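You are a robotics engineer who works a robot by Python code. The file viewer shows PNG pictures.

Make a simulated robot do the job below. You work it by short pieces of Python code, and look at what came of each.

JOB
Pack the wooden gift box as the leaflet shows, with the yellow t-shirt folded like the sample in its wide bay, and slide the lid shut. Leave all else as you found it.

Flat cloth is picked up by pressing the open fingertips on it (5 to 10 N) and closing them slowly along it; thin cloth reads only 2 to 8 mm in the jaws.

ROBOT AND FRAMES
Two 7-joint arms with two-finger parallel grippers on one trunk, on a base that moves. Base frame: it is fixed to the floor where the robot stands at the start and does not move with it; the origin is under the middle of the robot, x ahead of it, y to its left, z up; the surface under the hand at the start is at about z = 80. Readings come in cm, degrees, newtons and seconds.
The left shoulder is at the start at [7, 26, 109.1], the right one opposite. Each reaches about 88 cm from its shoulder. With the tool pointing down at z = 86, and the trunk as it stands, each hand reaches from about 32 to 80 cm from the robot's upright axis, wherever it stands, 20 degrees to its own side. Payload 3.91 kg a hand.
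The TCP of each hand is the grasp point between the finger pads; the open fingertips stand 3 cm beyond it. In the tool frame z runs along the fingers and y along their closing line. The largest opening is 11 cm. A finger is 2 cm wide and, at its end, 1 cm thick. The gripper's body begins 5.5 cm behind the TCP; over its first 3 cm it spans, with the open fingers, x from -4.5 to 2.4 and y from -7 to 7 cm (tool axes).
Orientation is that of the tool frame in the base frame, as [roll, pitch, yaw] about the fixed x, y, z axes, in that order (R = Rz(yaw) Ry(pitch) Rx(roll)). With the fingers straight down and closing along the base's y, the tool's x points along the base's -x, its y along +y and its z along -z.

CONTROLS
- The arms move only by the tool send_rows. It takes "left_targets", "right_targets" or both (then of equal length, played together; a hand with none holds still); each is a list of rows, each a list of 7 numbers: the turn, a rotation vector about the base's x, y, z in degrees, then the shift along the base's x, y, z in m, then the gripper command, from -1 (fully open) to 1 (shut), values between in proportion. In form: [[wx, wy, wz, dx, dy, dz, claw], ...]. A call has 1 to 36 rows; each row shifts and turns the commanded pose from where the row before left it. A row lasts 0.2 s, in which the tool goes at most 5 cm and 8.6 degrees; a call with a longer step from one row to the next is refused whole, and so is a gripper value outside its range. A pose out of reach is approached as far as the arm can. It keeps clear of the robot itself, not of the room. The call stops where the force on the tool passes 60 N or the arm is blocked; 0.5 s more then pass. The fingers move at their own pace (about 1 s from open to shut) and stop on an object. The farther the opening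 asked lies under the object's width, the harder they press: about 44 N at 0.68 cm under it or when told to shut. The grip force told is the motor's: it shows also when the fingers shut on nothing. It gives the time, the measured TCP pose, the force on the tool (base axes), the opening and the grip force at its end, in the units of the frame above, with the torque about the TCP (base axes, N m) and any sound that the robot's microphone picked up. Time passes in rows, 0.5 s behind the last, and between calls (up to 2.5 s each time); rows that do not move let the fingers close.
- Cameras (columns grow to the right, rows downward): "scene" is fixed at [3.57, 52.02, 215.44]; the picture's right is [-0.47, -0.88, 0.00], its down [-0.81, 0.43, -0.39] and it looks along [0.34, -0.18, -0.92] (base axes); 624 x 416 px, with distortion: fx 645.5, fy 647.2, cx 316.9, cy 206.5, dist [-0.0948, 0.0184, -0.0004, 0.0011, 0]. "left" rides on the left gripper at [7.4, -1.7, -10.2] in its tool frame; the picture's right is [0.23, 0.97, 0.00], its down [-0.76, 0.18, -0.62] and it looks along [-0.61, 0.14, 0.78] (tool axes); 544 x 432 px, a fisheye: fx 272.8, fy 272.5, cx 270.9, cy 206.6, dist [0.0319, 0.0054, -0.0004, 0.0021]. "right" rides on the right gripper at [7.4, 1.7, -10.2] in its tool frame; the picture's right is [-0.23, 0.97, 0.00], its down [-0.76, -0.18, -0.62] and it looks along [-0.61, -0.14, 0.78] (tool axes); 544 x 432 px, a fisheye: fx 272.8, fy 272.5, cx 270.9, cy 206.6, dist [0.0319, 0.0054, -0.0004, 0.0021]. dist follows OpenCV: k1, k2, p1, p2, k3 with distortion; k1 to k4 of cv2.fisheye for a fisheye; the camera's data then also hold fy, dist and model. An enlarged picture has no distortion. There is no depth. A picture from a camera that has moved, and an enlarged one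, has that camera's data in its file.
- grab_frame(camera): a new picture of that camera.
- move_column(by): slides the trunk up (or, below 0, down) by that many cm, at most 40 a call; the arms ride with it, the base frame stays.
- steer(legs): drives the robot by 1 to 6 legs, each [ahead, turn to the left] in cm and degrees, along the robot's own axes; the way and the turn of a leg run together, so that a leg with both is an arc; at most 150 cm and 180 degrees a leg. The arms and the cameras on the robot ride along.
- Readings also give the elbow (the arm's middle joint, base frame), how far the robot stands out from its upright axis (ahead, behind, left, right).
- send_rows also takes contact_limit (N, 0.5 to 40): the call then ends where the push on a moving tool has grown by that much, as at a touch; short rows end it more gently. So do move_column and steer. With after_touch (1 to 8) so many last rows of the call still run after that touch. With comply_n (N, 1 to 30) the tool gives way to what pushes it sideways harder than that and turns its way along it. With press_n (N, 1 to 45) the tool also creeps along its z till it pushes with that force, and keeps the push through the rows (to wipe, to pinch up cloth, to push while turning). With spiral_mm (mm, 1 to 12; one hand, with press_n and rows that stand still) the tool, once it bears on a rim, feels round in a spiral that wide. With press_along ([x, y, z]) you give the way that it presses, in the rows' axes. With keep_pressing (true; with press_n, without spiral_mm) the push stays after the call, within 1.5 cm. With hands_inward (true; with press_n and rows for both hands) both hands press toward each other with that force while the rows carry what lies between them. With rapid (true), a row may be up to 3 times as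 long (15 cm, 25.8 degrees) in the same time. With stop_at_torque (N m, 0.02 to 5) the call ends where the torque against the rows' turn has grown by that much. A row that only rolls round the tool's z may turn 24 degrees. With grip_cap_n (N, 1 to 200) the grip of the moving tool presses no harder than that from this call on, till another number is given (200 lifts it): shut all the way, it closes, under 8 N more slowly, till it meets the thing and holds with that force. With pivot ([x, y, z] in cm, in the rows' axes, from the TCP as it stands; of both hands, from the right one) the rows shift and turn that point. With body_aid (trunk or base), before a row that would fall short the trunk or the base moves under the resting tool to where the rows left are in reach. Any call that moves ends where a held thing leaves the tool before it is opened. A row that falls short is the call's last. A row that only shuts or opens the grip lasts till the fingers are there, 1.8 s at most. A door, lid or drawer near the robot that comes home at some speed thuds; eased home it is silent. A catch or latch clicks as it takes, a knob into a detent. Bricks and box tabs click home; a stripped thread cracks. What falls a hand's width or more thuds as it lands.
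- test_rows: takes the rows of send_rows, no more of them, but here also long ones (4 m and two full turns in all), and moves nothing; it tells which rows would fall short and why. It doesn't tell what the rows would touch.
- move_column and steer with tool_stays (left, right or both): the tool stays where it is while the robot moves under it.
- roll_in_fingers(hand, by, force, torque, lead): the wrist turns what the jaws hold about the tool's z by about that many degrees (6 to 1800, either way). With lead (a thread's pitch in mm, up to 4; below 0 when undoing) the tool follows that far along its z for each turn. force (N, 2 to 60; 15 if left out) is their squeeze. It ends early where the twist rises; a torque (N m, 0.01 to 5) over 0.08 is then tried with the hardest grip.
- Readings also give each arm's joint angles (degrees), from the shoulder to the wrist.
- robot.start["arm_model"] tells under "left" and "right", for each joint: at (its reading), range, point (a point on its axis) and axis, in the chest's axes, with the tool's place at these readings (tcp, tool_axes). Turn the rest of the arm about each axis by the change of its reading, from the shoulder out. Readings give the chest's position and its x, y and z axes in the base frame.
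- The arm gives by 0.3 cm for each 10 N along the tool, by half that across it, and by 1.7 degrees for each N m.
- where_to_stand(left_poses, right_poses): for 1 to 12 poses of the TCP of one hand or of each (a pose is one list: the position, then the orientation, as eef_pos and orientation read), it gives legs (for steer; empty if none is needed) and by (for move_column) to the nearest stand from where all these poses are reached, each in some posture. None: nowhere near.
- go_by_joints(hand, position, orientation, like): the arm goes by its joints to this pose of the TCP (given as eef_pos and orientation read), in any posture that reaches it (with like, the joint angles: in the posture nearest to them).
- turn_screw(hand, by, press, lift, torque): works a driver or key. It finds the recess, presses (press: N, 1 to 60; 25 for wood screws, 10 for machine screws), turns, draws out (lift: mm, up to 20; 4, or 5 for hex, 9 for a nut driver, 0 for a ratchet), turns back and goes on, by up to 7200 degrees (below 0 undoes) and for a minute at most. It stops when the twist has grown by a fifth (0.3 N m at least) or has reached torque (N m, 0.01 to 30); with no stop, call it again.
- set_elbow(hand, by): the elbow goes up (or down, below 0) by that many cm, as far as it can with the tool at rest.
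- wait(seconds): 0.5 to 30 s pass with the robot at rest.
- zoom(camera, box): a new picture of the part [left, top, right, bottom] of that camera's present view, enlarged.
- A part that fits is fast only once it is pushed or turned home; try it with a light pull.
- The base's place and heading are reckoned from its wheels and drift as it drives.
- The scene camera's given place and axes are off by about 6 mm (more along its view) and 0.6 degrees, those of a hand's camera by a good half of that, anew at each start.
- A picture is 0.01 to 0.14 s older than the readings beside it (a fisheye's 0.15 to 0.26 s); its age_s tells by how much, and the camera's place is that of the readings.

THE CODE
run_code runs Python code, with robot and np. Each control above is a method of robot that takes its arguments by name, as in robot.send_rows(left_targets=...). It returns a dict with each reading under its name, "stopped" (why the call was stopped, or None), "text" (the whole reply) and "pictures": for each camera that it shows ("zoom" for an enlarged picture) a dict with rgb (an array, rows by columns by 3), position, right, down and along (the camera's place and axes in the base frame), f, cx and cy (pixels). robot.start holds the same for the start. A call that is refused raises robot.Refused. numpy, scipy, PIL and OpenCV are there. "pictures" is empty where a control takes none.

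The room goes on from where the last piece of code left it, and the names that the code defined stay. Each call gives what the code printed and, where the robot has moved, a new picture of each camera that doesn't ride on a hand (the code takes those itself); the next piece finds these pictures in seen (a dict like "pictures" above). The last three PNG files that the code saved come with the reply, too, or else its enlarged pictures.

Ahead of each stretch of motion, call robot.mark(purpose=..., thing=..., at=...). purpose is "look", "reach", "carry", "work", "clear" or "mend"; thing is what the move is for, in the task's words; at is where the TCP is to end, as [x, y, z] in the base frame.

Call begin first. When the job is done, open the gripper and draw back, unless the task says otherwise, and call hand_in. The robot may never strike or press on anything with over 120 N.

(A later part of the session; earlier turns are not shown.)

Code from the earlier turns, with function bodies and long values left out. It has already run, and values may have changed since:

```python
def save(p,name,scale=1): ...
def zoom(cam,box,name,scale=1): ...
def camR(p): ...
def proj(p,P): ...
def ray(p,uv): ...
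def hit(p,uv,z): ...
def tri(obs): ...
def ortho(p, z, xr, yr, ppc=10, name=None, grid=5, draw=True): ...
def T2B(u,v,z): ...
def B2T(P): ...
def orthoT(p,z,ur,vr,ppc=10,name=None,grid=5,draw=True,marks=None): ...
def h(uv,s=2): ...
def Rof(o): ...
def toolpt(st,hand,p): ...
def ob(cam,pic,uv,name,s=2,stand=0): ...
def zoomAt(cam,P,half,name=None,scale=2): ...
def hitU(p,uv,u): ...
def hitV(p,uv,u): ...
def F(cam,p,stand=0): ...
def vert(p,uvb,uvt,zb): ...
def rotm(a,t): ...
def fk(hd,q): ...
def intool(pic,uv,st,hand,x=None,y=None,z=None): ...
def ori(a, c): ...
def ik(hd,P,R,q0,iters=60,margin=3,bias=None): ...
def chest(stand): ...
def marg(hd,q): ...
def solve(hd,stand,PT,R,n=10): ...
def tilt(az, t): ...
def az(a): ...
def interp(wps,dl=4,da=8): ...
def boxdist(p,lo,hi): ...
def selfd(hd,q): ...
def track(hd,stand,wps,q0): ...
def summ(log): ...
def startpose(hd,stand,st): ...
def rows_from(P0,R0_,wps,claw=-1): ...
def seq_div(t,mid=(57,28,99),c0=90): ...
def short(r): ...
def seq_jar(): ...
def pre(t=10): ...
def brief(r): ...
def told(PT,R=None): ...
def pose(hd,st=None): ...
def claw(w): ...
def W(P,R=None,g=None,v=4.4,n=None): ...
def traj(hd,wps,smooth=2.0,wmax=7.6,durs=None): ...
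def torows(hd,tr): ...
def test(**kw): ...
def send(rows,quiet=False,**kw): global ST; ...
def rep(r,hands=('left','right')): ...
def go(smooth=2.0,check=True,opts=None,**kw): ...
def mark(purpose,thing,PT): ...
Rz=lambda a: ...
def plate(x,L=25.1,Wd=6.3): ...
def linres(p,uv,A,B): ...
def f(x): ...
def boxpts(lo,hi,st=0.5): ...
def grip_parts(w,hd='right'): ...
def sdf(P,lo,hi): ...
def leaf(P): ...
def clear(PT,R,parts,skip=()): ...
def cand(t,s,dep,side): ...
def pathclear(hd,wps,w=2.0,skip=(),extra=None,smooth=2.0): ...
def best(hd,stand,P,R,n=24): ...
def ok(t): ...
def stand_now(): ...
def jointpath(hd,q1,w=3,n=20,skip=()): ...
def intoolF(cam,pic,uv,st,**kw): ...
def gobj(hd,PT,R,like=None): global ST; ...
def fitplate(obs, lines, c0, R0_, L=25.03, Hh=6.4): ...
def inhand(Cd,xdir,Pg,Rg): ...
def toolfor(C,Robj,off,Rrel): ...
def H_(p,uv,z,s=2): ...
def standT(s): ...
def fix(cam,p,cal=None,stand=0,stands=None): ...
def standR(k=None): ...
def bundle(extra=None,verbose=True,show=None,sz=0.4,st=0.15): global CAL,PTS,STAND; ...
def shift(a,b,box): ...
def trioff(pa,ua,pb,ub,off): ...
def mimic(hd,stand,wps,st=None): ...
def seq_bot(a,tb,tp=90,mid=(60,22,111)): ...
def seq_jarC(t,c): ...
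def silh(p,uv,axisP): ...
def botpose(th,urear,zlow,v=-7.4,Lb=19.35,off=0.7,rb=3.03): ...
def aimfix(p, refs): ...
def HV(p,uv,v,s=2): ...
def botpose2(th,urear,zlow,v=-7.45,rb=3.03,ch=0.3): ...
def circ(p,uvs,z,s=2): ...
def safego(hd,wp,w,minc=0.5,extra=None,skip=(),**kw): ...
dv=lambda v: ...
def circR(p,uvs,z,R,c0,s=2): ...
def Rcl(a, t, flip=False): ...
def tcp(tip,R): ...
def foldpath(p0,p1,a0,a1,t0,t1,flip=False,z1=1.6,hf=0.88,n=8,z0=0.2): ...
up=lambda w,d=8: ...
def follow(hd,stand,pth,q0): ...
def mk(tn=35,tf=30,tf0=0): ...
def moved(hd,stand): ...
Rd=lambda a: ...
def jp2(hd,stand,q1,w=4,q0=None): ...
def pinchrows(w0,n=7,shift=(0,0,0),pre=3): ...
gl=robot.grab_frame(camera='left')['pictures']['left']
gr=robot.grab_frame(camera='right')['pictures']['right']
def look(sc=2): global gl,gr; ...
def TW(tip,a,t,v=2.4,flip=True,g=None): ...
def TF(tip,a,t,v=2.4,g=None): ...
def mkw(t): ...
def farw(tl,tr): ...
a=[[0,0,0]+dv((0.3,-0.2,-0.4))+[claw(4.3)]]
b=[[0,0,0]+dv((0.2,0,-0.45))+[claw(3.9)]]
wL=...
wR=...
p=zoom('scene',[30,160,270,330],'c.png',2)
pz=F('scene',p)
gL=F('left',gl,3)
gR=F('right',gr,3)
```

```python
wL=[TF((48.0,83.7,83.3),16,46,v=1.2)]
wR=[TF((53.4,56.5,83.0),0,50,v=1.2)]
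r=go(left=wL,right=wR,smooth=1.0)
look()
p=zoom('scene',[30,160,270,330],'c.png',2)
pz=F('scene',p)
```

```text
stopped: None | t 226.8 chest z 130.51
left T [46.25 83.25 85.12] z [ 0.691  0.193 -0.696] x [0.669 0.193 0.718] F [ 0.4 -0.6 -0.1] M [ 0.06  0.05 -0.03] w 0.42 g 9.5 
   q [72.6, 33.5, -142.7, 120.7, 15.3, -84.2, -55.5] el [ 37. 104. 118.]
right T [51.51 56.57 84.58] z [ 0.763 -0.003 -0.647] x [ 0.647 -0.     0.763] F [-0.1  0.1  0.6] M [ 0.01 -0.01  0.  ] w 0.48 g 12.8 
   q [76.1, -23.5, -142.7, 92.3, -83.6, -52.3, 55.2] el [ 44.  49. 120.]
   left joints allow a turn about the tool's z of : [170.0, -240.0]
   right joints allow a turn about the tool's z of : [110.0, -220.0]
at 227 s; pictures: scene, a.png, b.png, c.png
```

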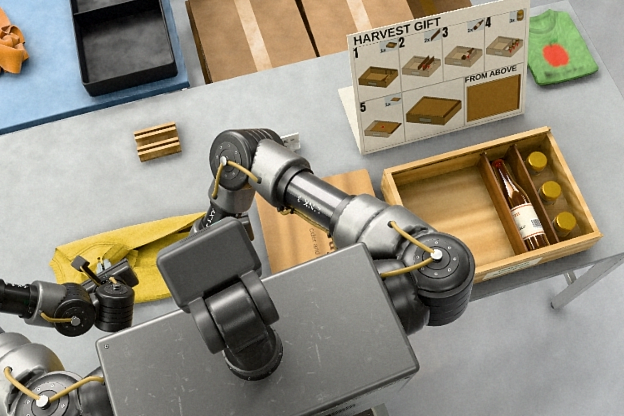

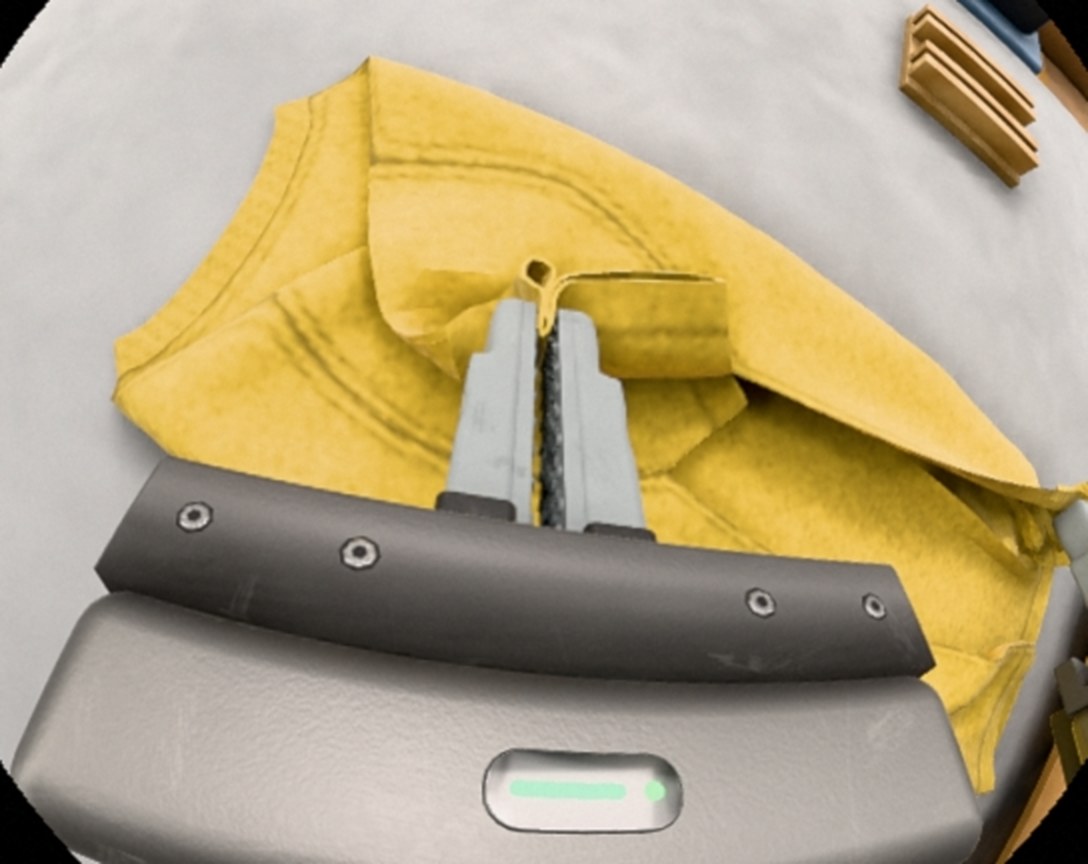

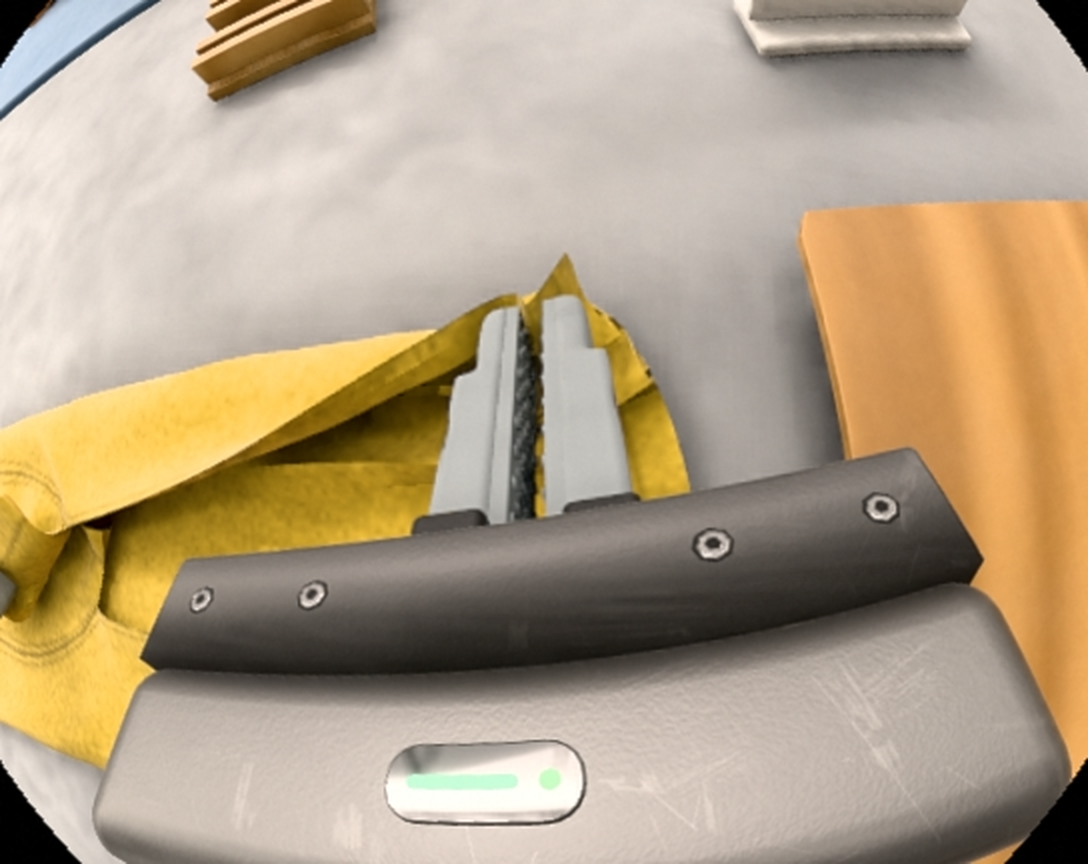

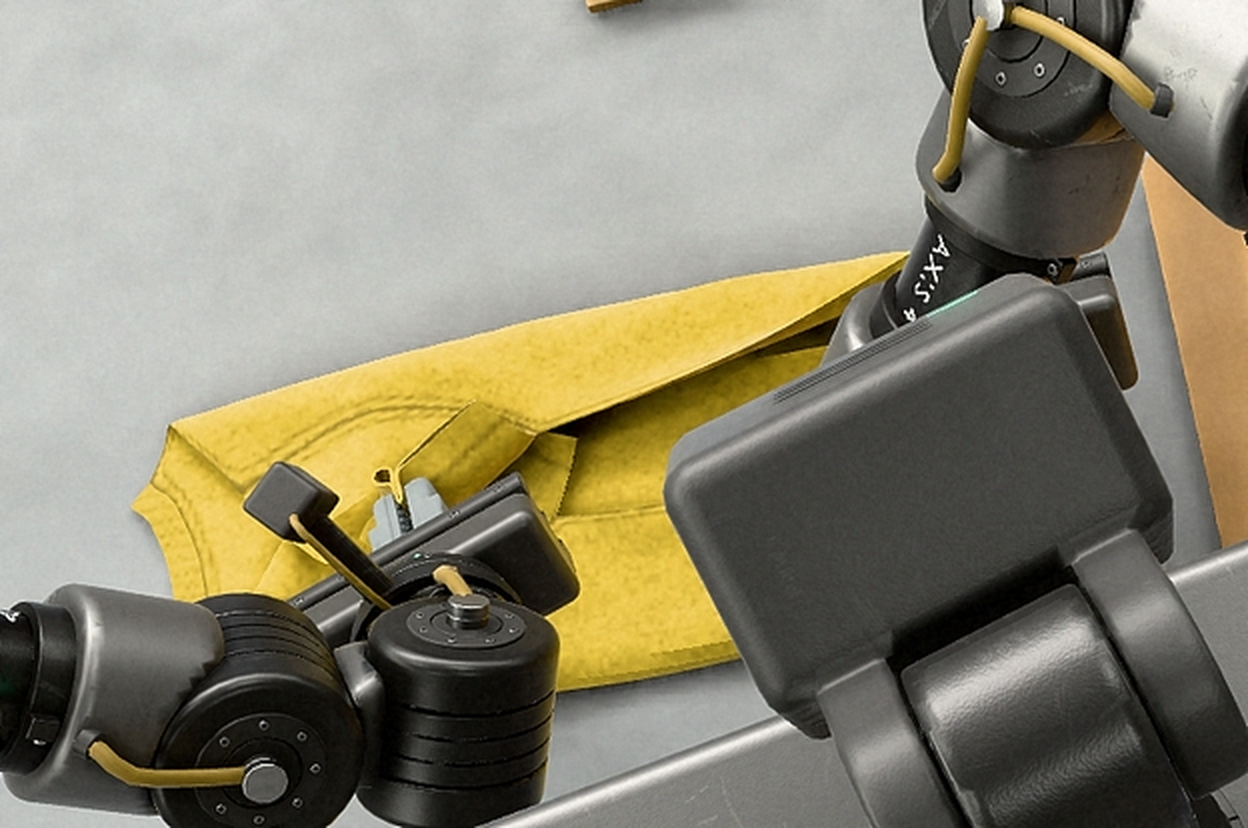

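```python
gL=F('left',gl,3); gR=F('right',gr,3)
for uv in ((132,505),(172,424),(330,377),(520,323),(720,282),(905,250)): print('far',B2T(hit(pz,h(uv,2),81.2)).round(1))
for uv in ((560,691),(738,657)): print('near',B2T(hit(pz,h(uv,2),80.7)).round(1))
for uv in ((276,108),(370,57),(560,125),(750,222),(930,360),(115,345),(114,398),(170,456),(990,790)): print('L',B2T(hit(gL,h(uv,2),81)).round(1))
for uv in ((0,428),(200,364),(420,331),(615,318),(655,385),(690,488)): print('R',B2T(hit(gR,h(uv,2),81.1)).round(1))
pc=zoom('left',[440,210,544,330],'b.png',1.7)
```

```text
far [53.1 96.6 81.2]
far [56.5 94.3 81.2]
far [56.8 87.  81.2]
far [57.  78.  81.2]
far [56.4 68.6 81.2]
far [55.5 59.9 81.2]
near [39.1 79.4 80.7]
near [38.4 71.4 80.7]
L [52.3 96.3 81. ]
L [55.9 94.4 81. ]
L [56.4 86.5 81. ]
L [56.7 78.5 81. ]
L [56.1 68.3 81. ]
L [42.1 96.8 81. ]
L [40.5 95.8 81. ]
L [39.9 92.9 81. ]
L [38.9 52.4 81. ]
R [56.7 88.2 81.1]
R [56.3 70.5 81.1]
R [55.3 60.7 81.1]
R [54.3 54.4 81.1]
R [52.  53.6 81.1]
R [48.9 53.2 81.1]
at 227 s; pictures: b.png
```

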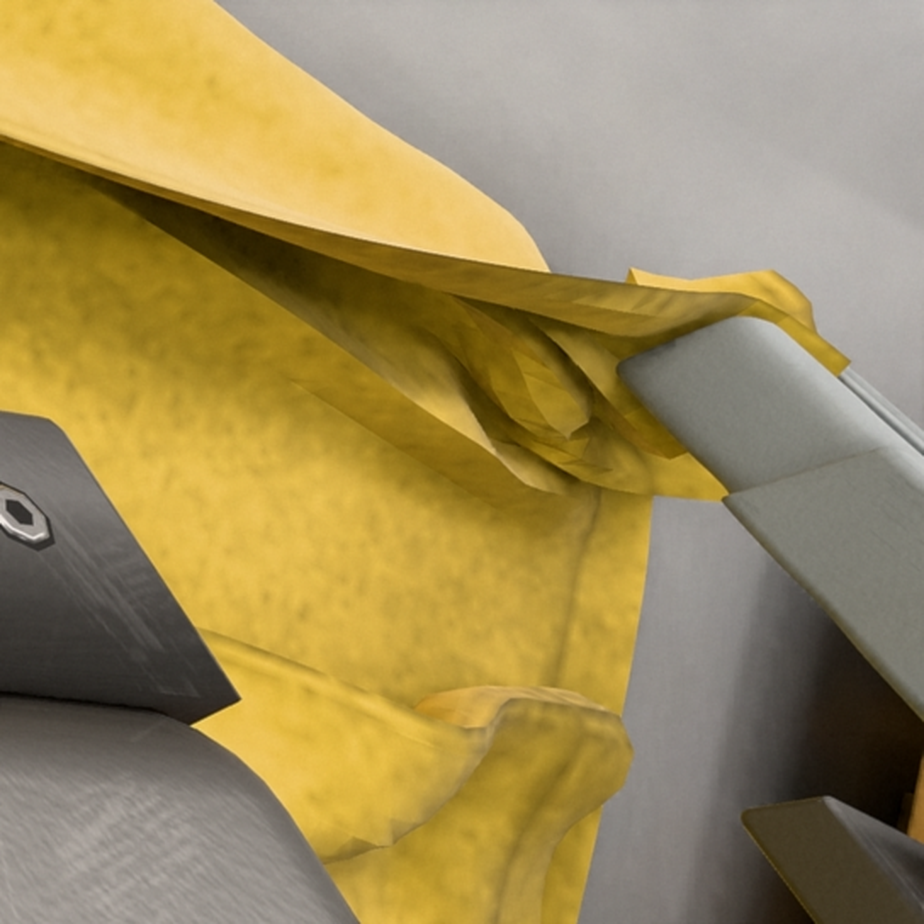

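```python
wR=[TF((55.3,56.8,84.3),0,46,v=1.2),TF((57.3,57,85.0),0,42,v=1.2)]
mark('mend','yellow t-shirt, far hem corner',wR[-1]['P'])
r=go(right=wR,smooth=1.0)
look()
pc=zoom('left',[440,200,544,320],'a.png',1.7)
p=zoom('scene',[30,160,270,330],'c.png',2)
```

```text
stopped: None | t 228.1 chest z 130.51
right T [55.55 57.02 86.99] z [ 0.674  0.005 -0.739] x [0.739 0.001 0.674] F [-0.4  0.2  0.4] M [ 0.02 -0.03  0.  ] w 0.46 g 12.5 
   q [81.4, -12.4, -130.6, 93.0, -72.0, -48.8, 30.9] el [ 47.  43. 123.]
   right joints allow a turn about the tool's z of : [150.0, -210.0]
at 228 s; pictures: scene, b.png, a.png, c.png
```

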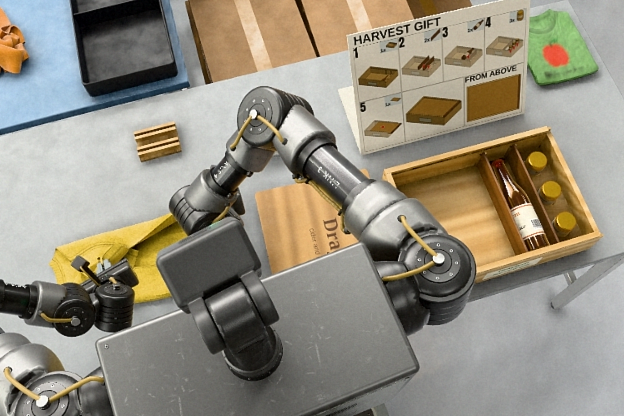

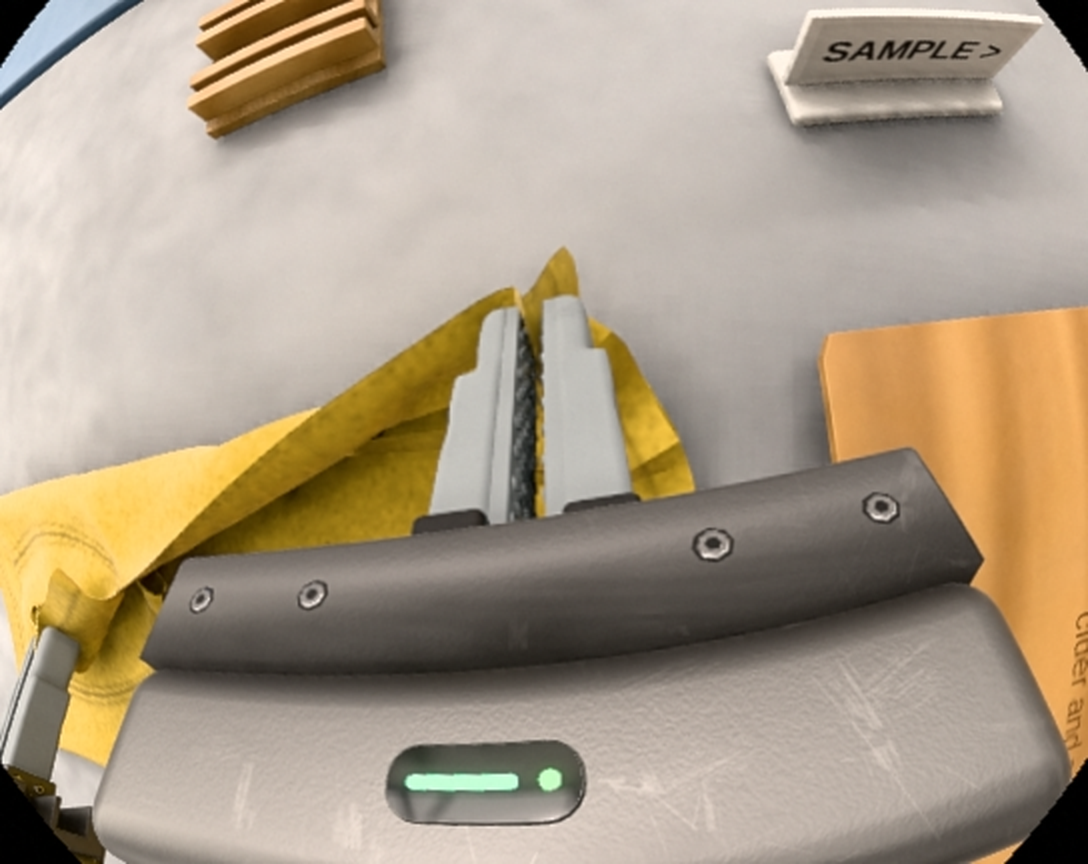

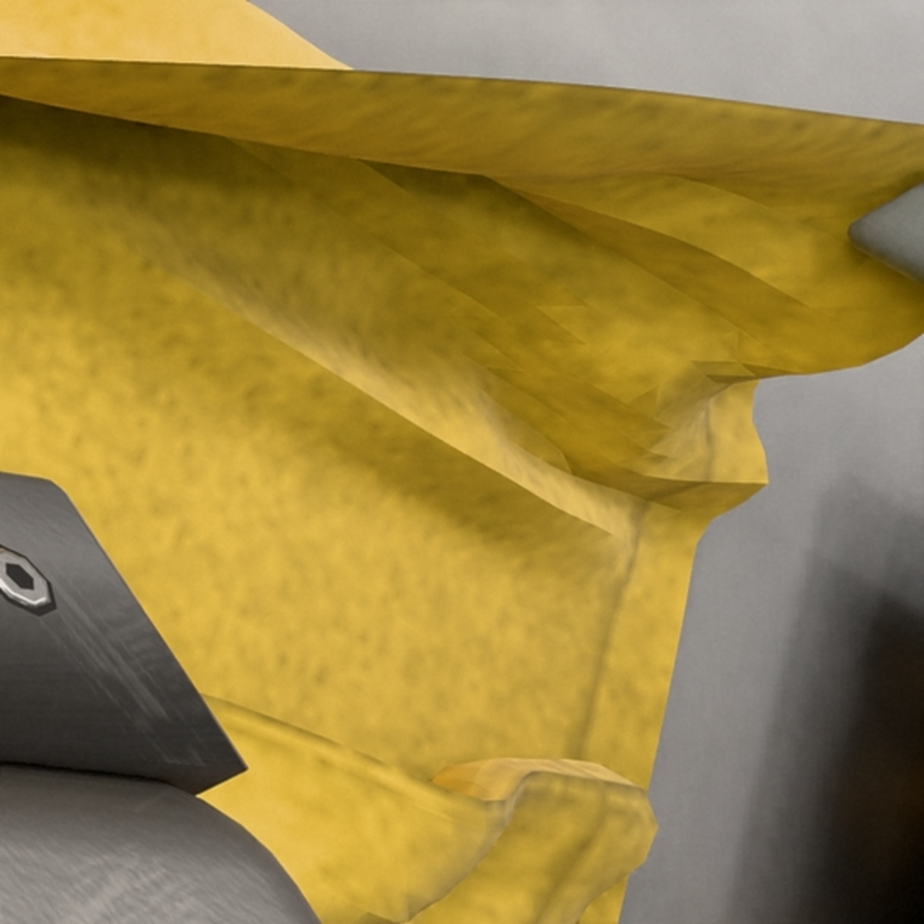

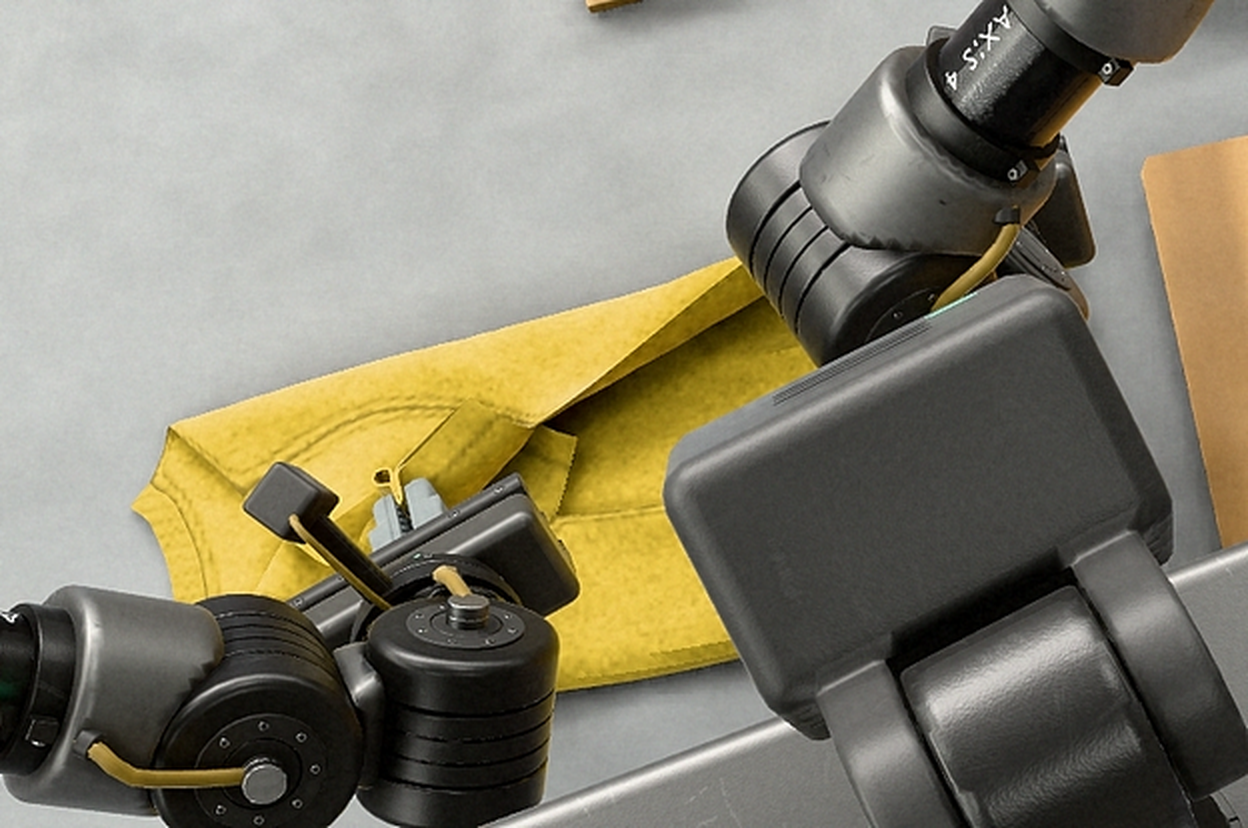

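```python
wR=[TF((55.2,56.8,85.2),0,47,v=1.2),TF((53.2,56.5,84.4),0,50,v=1.2),TF((52.8,56.4,83.8),0,50,v=1.2)]
mark('work','yellow t-shirt, fold far side',wR[-1]['P'])
r=go(right=wR,smooth=1.0)
wL=[W(None,None,claw(3.4),n=3),TF((46.8,83.5,87.5),14,36,v=2.5),TF((53,83.8,89),10,5,v=3)]
wR=[W(None,None,claw(2.8),n=3),TF((51.8,56.4,88),0,38,v=2.5),TF((57,56.4,88.8),0,8,v=3)]
mark('clear','yellow t-shirt, far flap',wL[-1]['P'])
r=go(left=wL,right=wR,smooth=1.0)
look()
p=zoom('scene',[30,160,270,330],'c.png',2)
```

```text
NOT SENT: right hand would fall short: row 5 (row 5: joint 2, 5 at its end (1 is at the shoulder); short by 0.7 cm and 1.0 degrees; another posture of the arm reaches the last pose; with body_aid the robot looks for a place from which the rows are in reach)
NOT SENT: left hand would fall short: row 10, 11 (row 10: joint 6, 7 at its end (1 is at the shoulder); short by 0.6 cm and 2.0 degrees; another posture of the arm reaches the last pose; with body_aid the robot looks for a place from which the rows are in reach)
at 228 s; pictures: scene, a.png, b.png, c.png
```

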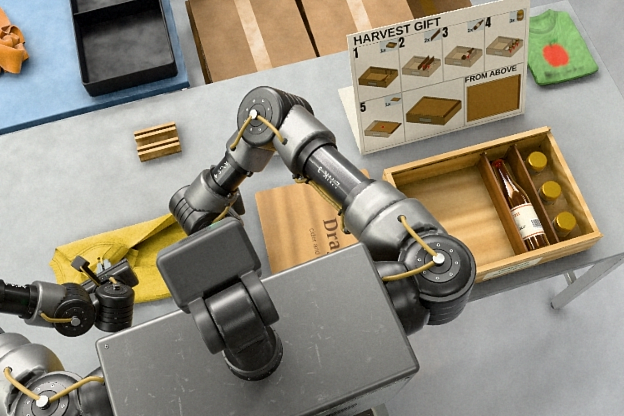

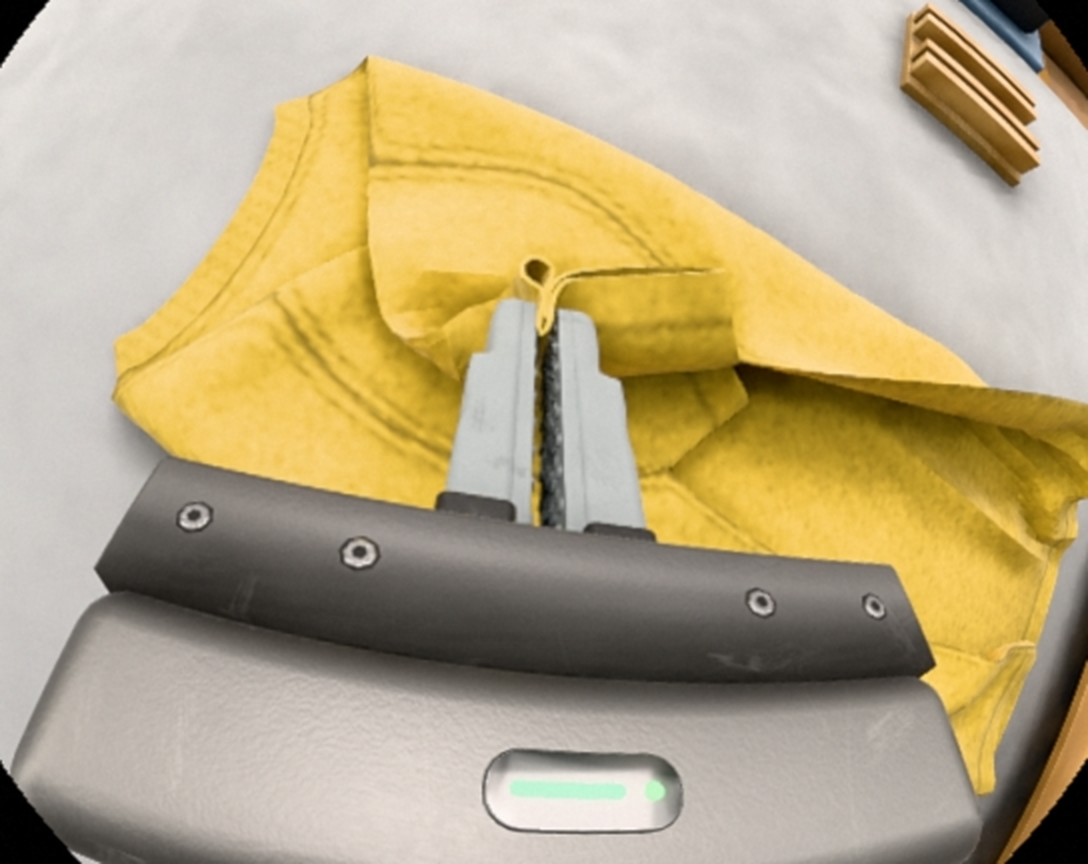

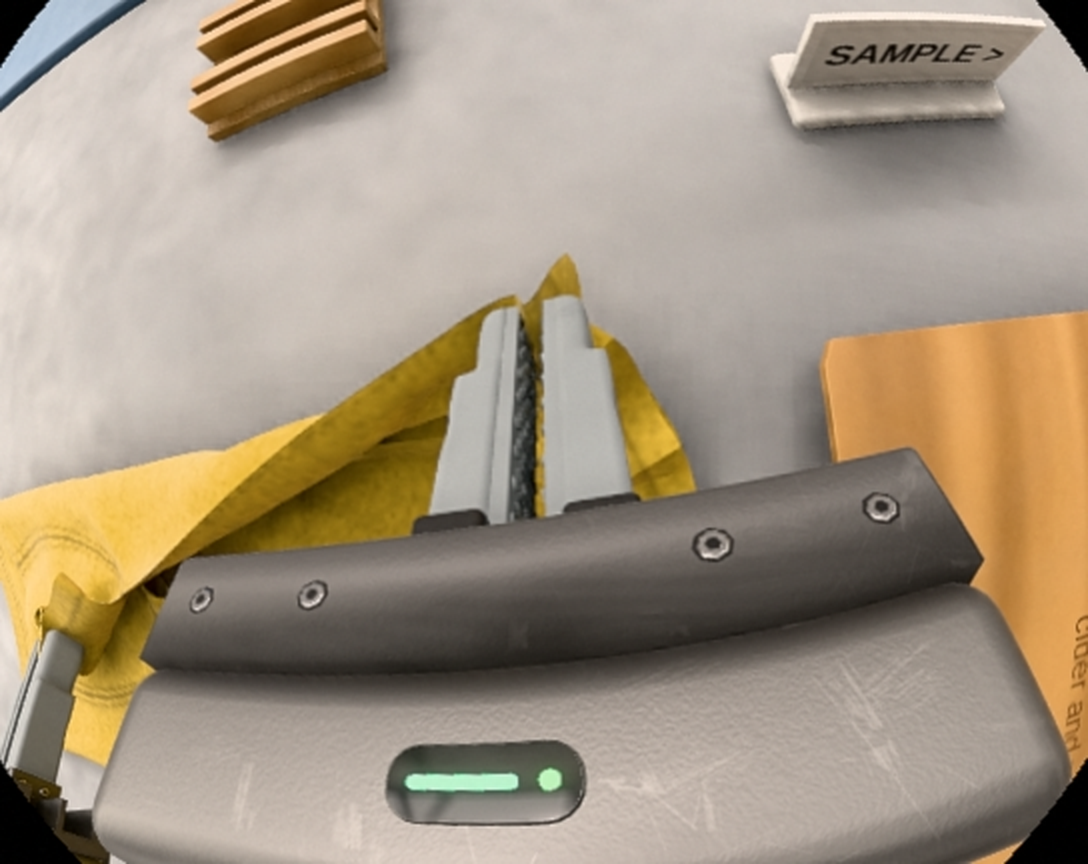

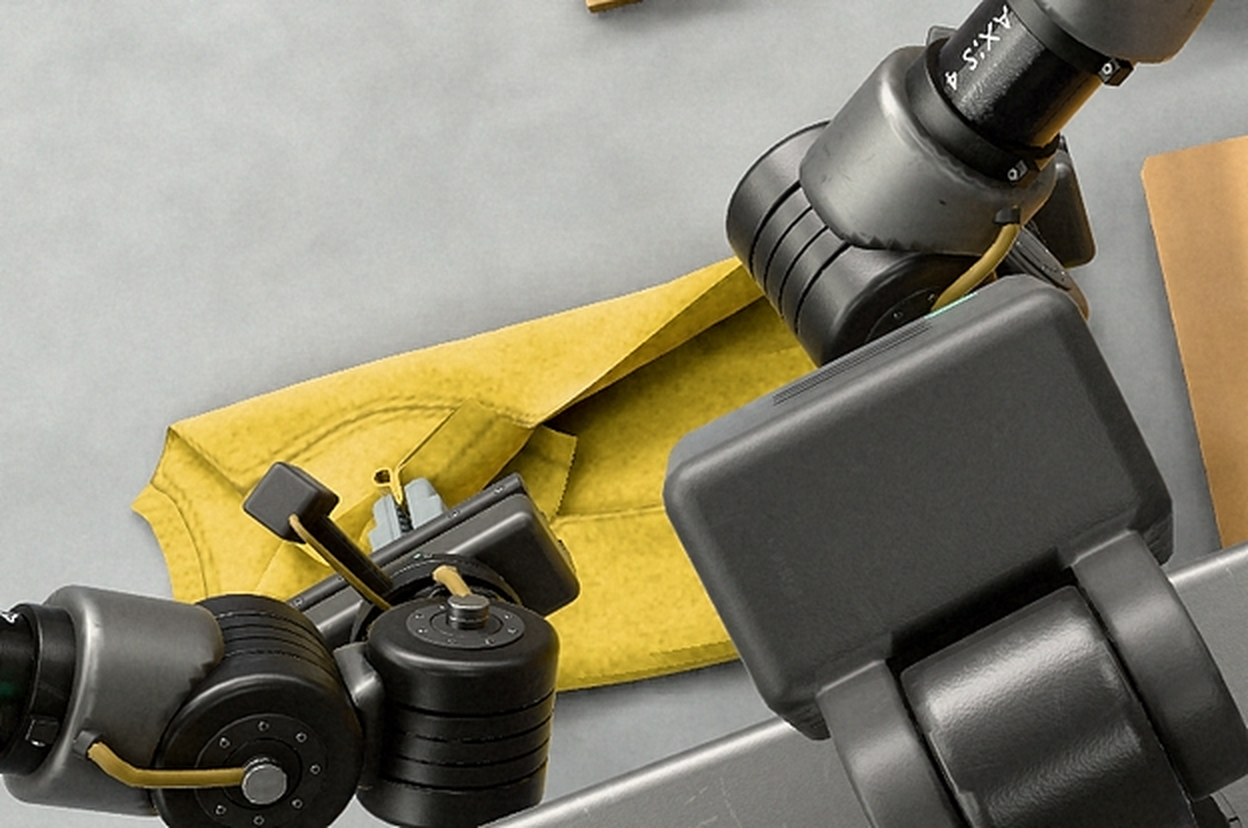

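```python
def ok(t): return 'every row is in reach' in t
def trial(hd,wps,smooth=1.0):
    rows=torows(hd,traj(hd,wps,smooth)[0])
    if len(rows)>36:
        tr=traj(hd,wps,smooth)[0]; idx=np.unique(np.linspace(0,len(tr)-1,36).round().astype(int)); rows=torows(hd,[tr[i] for i in idx])
    return robot.test_rows(**{hd+'_targets':rows})['text']
swL=lambda t:[TW((56.3,83.5,84.8),190,t,3),TW((55,83.2,82.8),190,t,1.5),TW((45,81.6,82.6),190,t,1.5),TW((39.5,80.5,82.2),190,t*0.8,1.8),TW((37,80,87),190,t*0.4,3)]
for nm,pre in (('a',[TF((47.5,83.5,87),0,34),TF((53,83.8,89),0,5)]),
               ('b',[TF((47.5,83.5,86.5),-10,30),TF((53,83.8,89),-10,5)]),
               ('c',[TF((48,83.5,86),10,25),TF((53,83.8,89),10,0)]),
               ('d',[TF((48,83.5,87),-20,35),TF((53,83.8,89),-15,10)]),
               ('e',[TF((50,83.5,87),14,44),TF((54,83.8,89),-5,30),TF((55,83.8,88),0,5)])):
    print(nm,trial('left',pre+swL(25))[:160])
for t in (47,44,40):
    print(t,trial('right',[TF((55.2,56.8,85.2),0,t-2,v=1.2),TF((53.2,56.5,84.4),0,t,v=1.2),TF((52.8,56.4,83.8),0,t,v=1.2),TF((52.3,56.4,88),0,32,v=2.5),TF((57,56.4,88.8),0,8,v=3),TW((60,56.4,85),180,20),TW((58.5,56.4,82.8),180,20),TW((47,56,82),180,20)])[:160])
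```

```text
a every row is in reach
b every row is in reach
c every row is in reach
d every row is in reach
e every row is in reach
47 every row is in reach
44 every row is in reach
40 every row is in reach
at 228 s; pictures: scene
```

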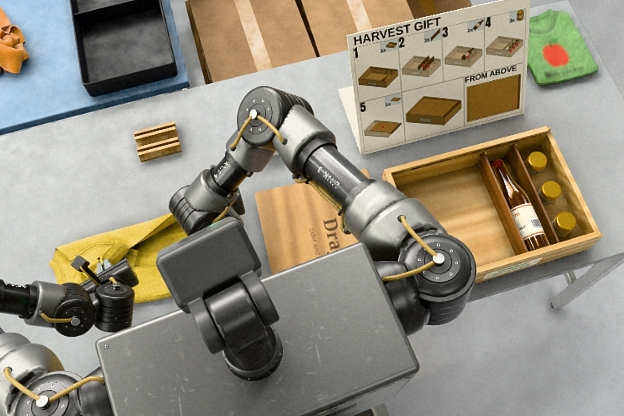

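```python
wR=[TF((55.2,56.8,85.2),0,44,v=1.2),TF((53.2,56.5,84.4),0,46,v=1.2),TF((52.8,56.4,83.8),0,46,v=1.2)]
mark('work','yellow t-shirt, fold far side',wR[-1]['P'])
r=go(right=wR,smooth=1.0)
if r:
    wL=[W(None,None,claw(3.4),n=3),TF((47.3,83.5,87.2),-5,32,v=2.5),TF((53,83.8,89),-5,5,v=3)]
    wR=[W(None,None,claw(2.8),n=3),TF((52.2,56.4,88),0,32,v=2.5),TF((57,56.4,88.8),0,8,v=3)]
    mark('clear','yellow t-shirt, far flap',wL[-1]['P'])
    r=go(left=wL,right=wR,smooth=1.0)
look()
p=zoom('scene',[30,160,270,330],'c.png',2)
```

```text
stopped: None | t 229.8 chest z 130.47
right T [50.95 56.38 85.54] z [ 0.718 -0.003 -0.696] x [0.696 0.002 0.718] F [-0.3  0.1  0.4] M [ 0.01 -0.03 -0.01] w 0.46 g 12.4 
   q [78.0, -20.4, -137.8, 96.2, -83.4, -51.0, 51.9] el [ 45.  48. 121.]
   right joints allow a turn about the tool's z of : [120.0, -220.0]
stopped: None | t 233.5 chest z 130.52
left T [52.68 83.82 91.53] z [ 0.084 -0.003 -0.997] x [ 0.993 -0.085  0.083] F [ 0.1  0.2 -0.2] M [-0.02  0.01 -0.01] w 3.42 g 0.0 
   q [71.6, 36.4, -85.8, 100.3, -83.0, -19.4, -38.4] el [ 37. 104. 121.]
right T [56.62 56.4  91.32] z [ 0.137 -0.003 -0.991] x [ 0.991 -0.     0.137] F [-0.4  0.   0.1] M [-0.01 -0.08  0.01] w 2.77 g 0.0 
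   q [89.8, -1.1, -118.2, 86.2, -62.4, -6.0, 3.2] el [ 50.  37. 129.]
   left joints allow a turn about the tool's z of : [140.0, -210.0]
   right joints allow a turn about the tool's z of : [180.0, -190.0]
at 233 s; pictures: scene, a.png, b.png, c.png
```

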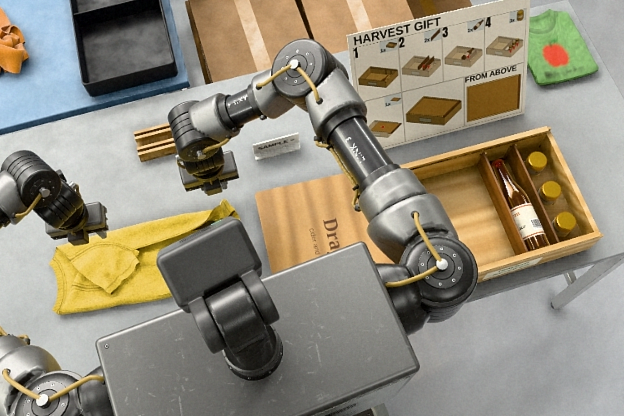

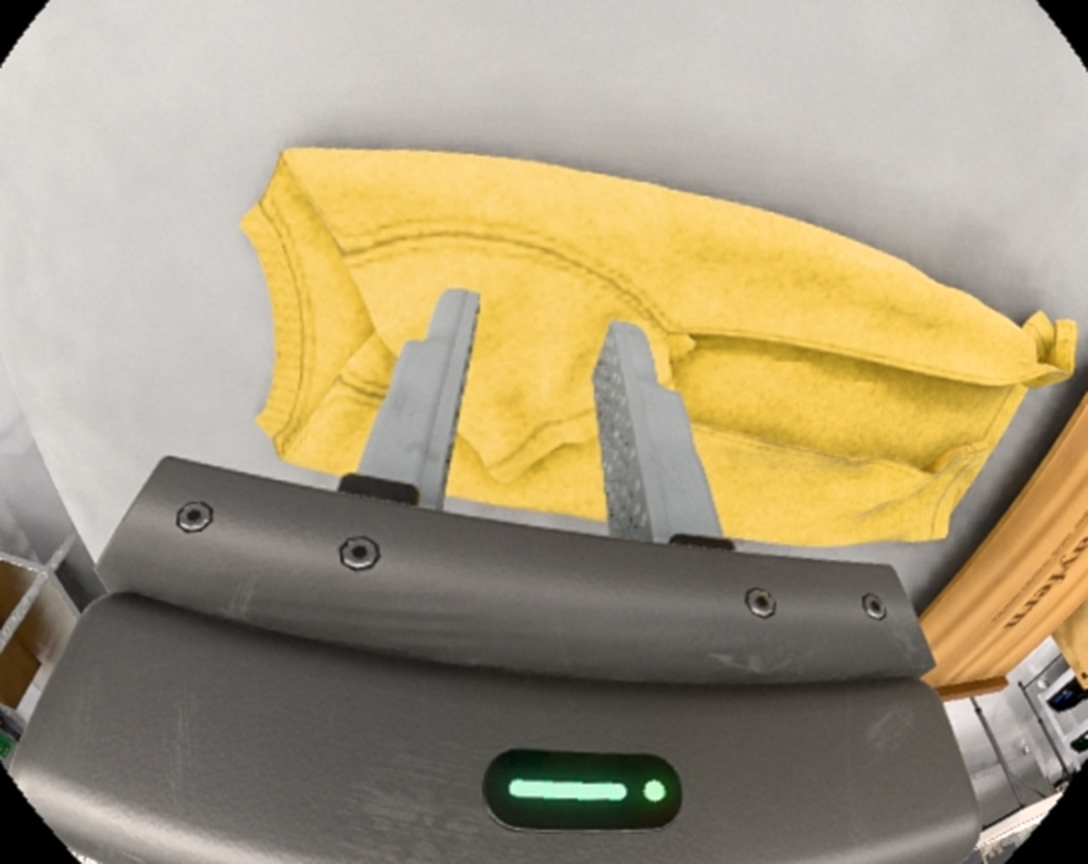

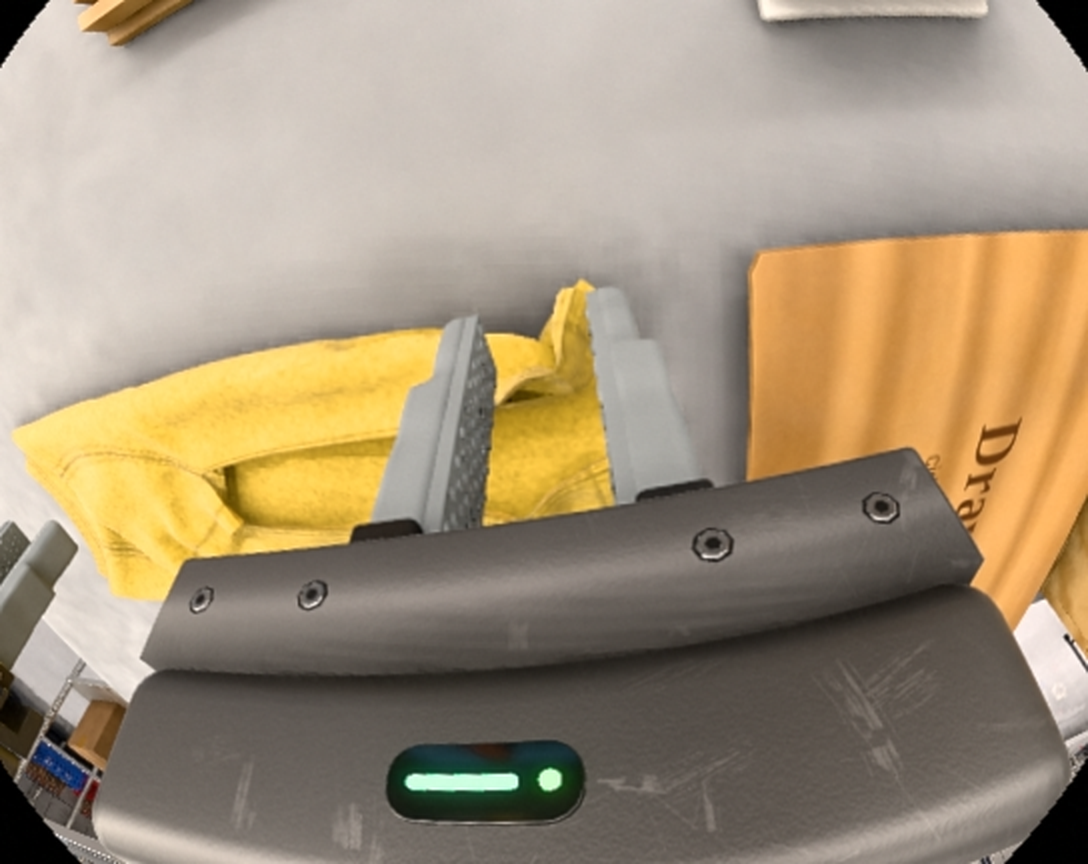

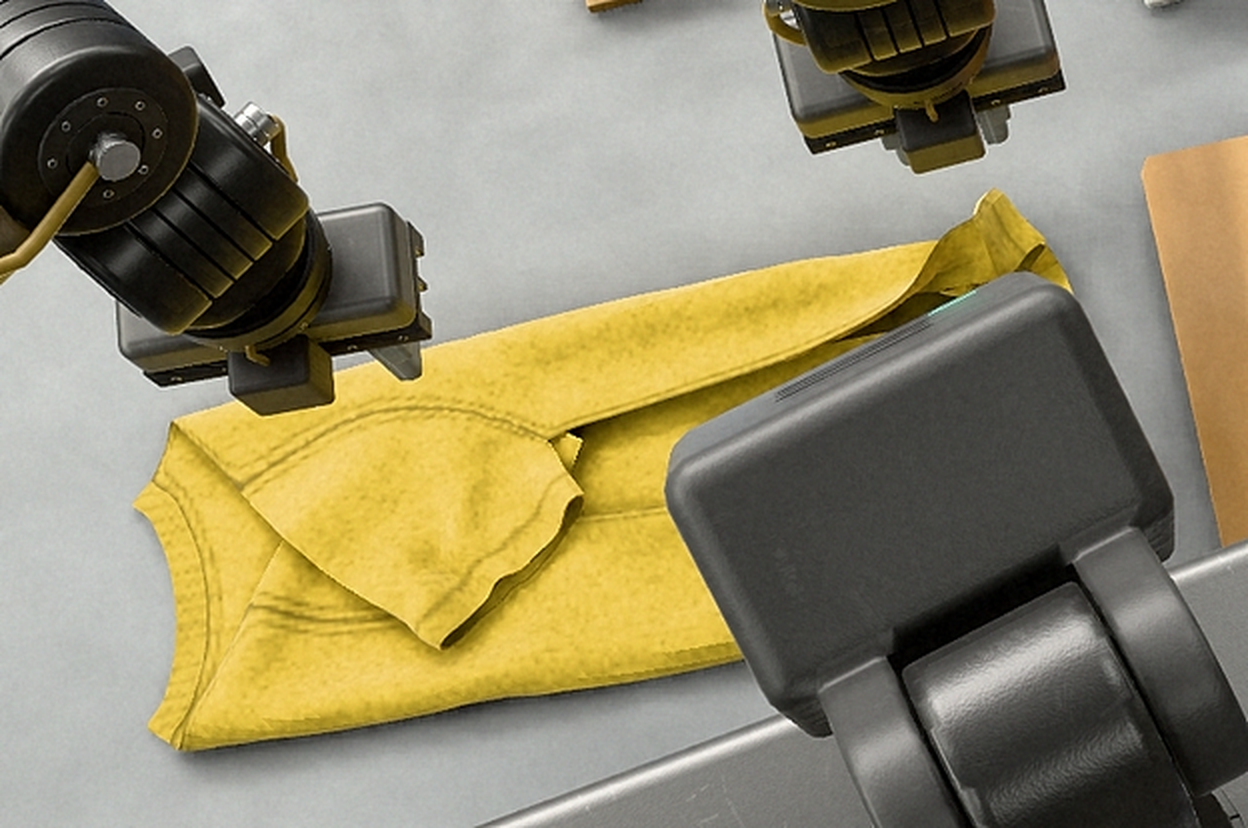

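```python
pa=zoom('scene',[190,185,250,235],'a.png',1.6)
pb=zoom('right',[220,120,340,240],'b.png',1.7)
pc=zoom('left',[450,130,544,250],'c.png',1.7)
pz=F('scene',p); gL=F('left',gl,3); gR=F('right',gr,3)
P,e=tri([(pz,h((995,190),2)),(gR,h((583,281),2))]); print(B2T(P).round(1),e)
```

```text
[56.5 55.1 83. ] [0. 0.]
at 233 s; pictures: a.png, b.png, c.png
```

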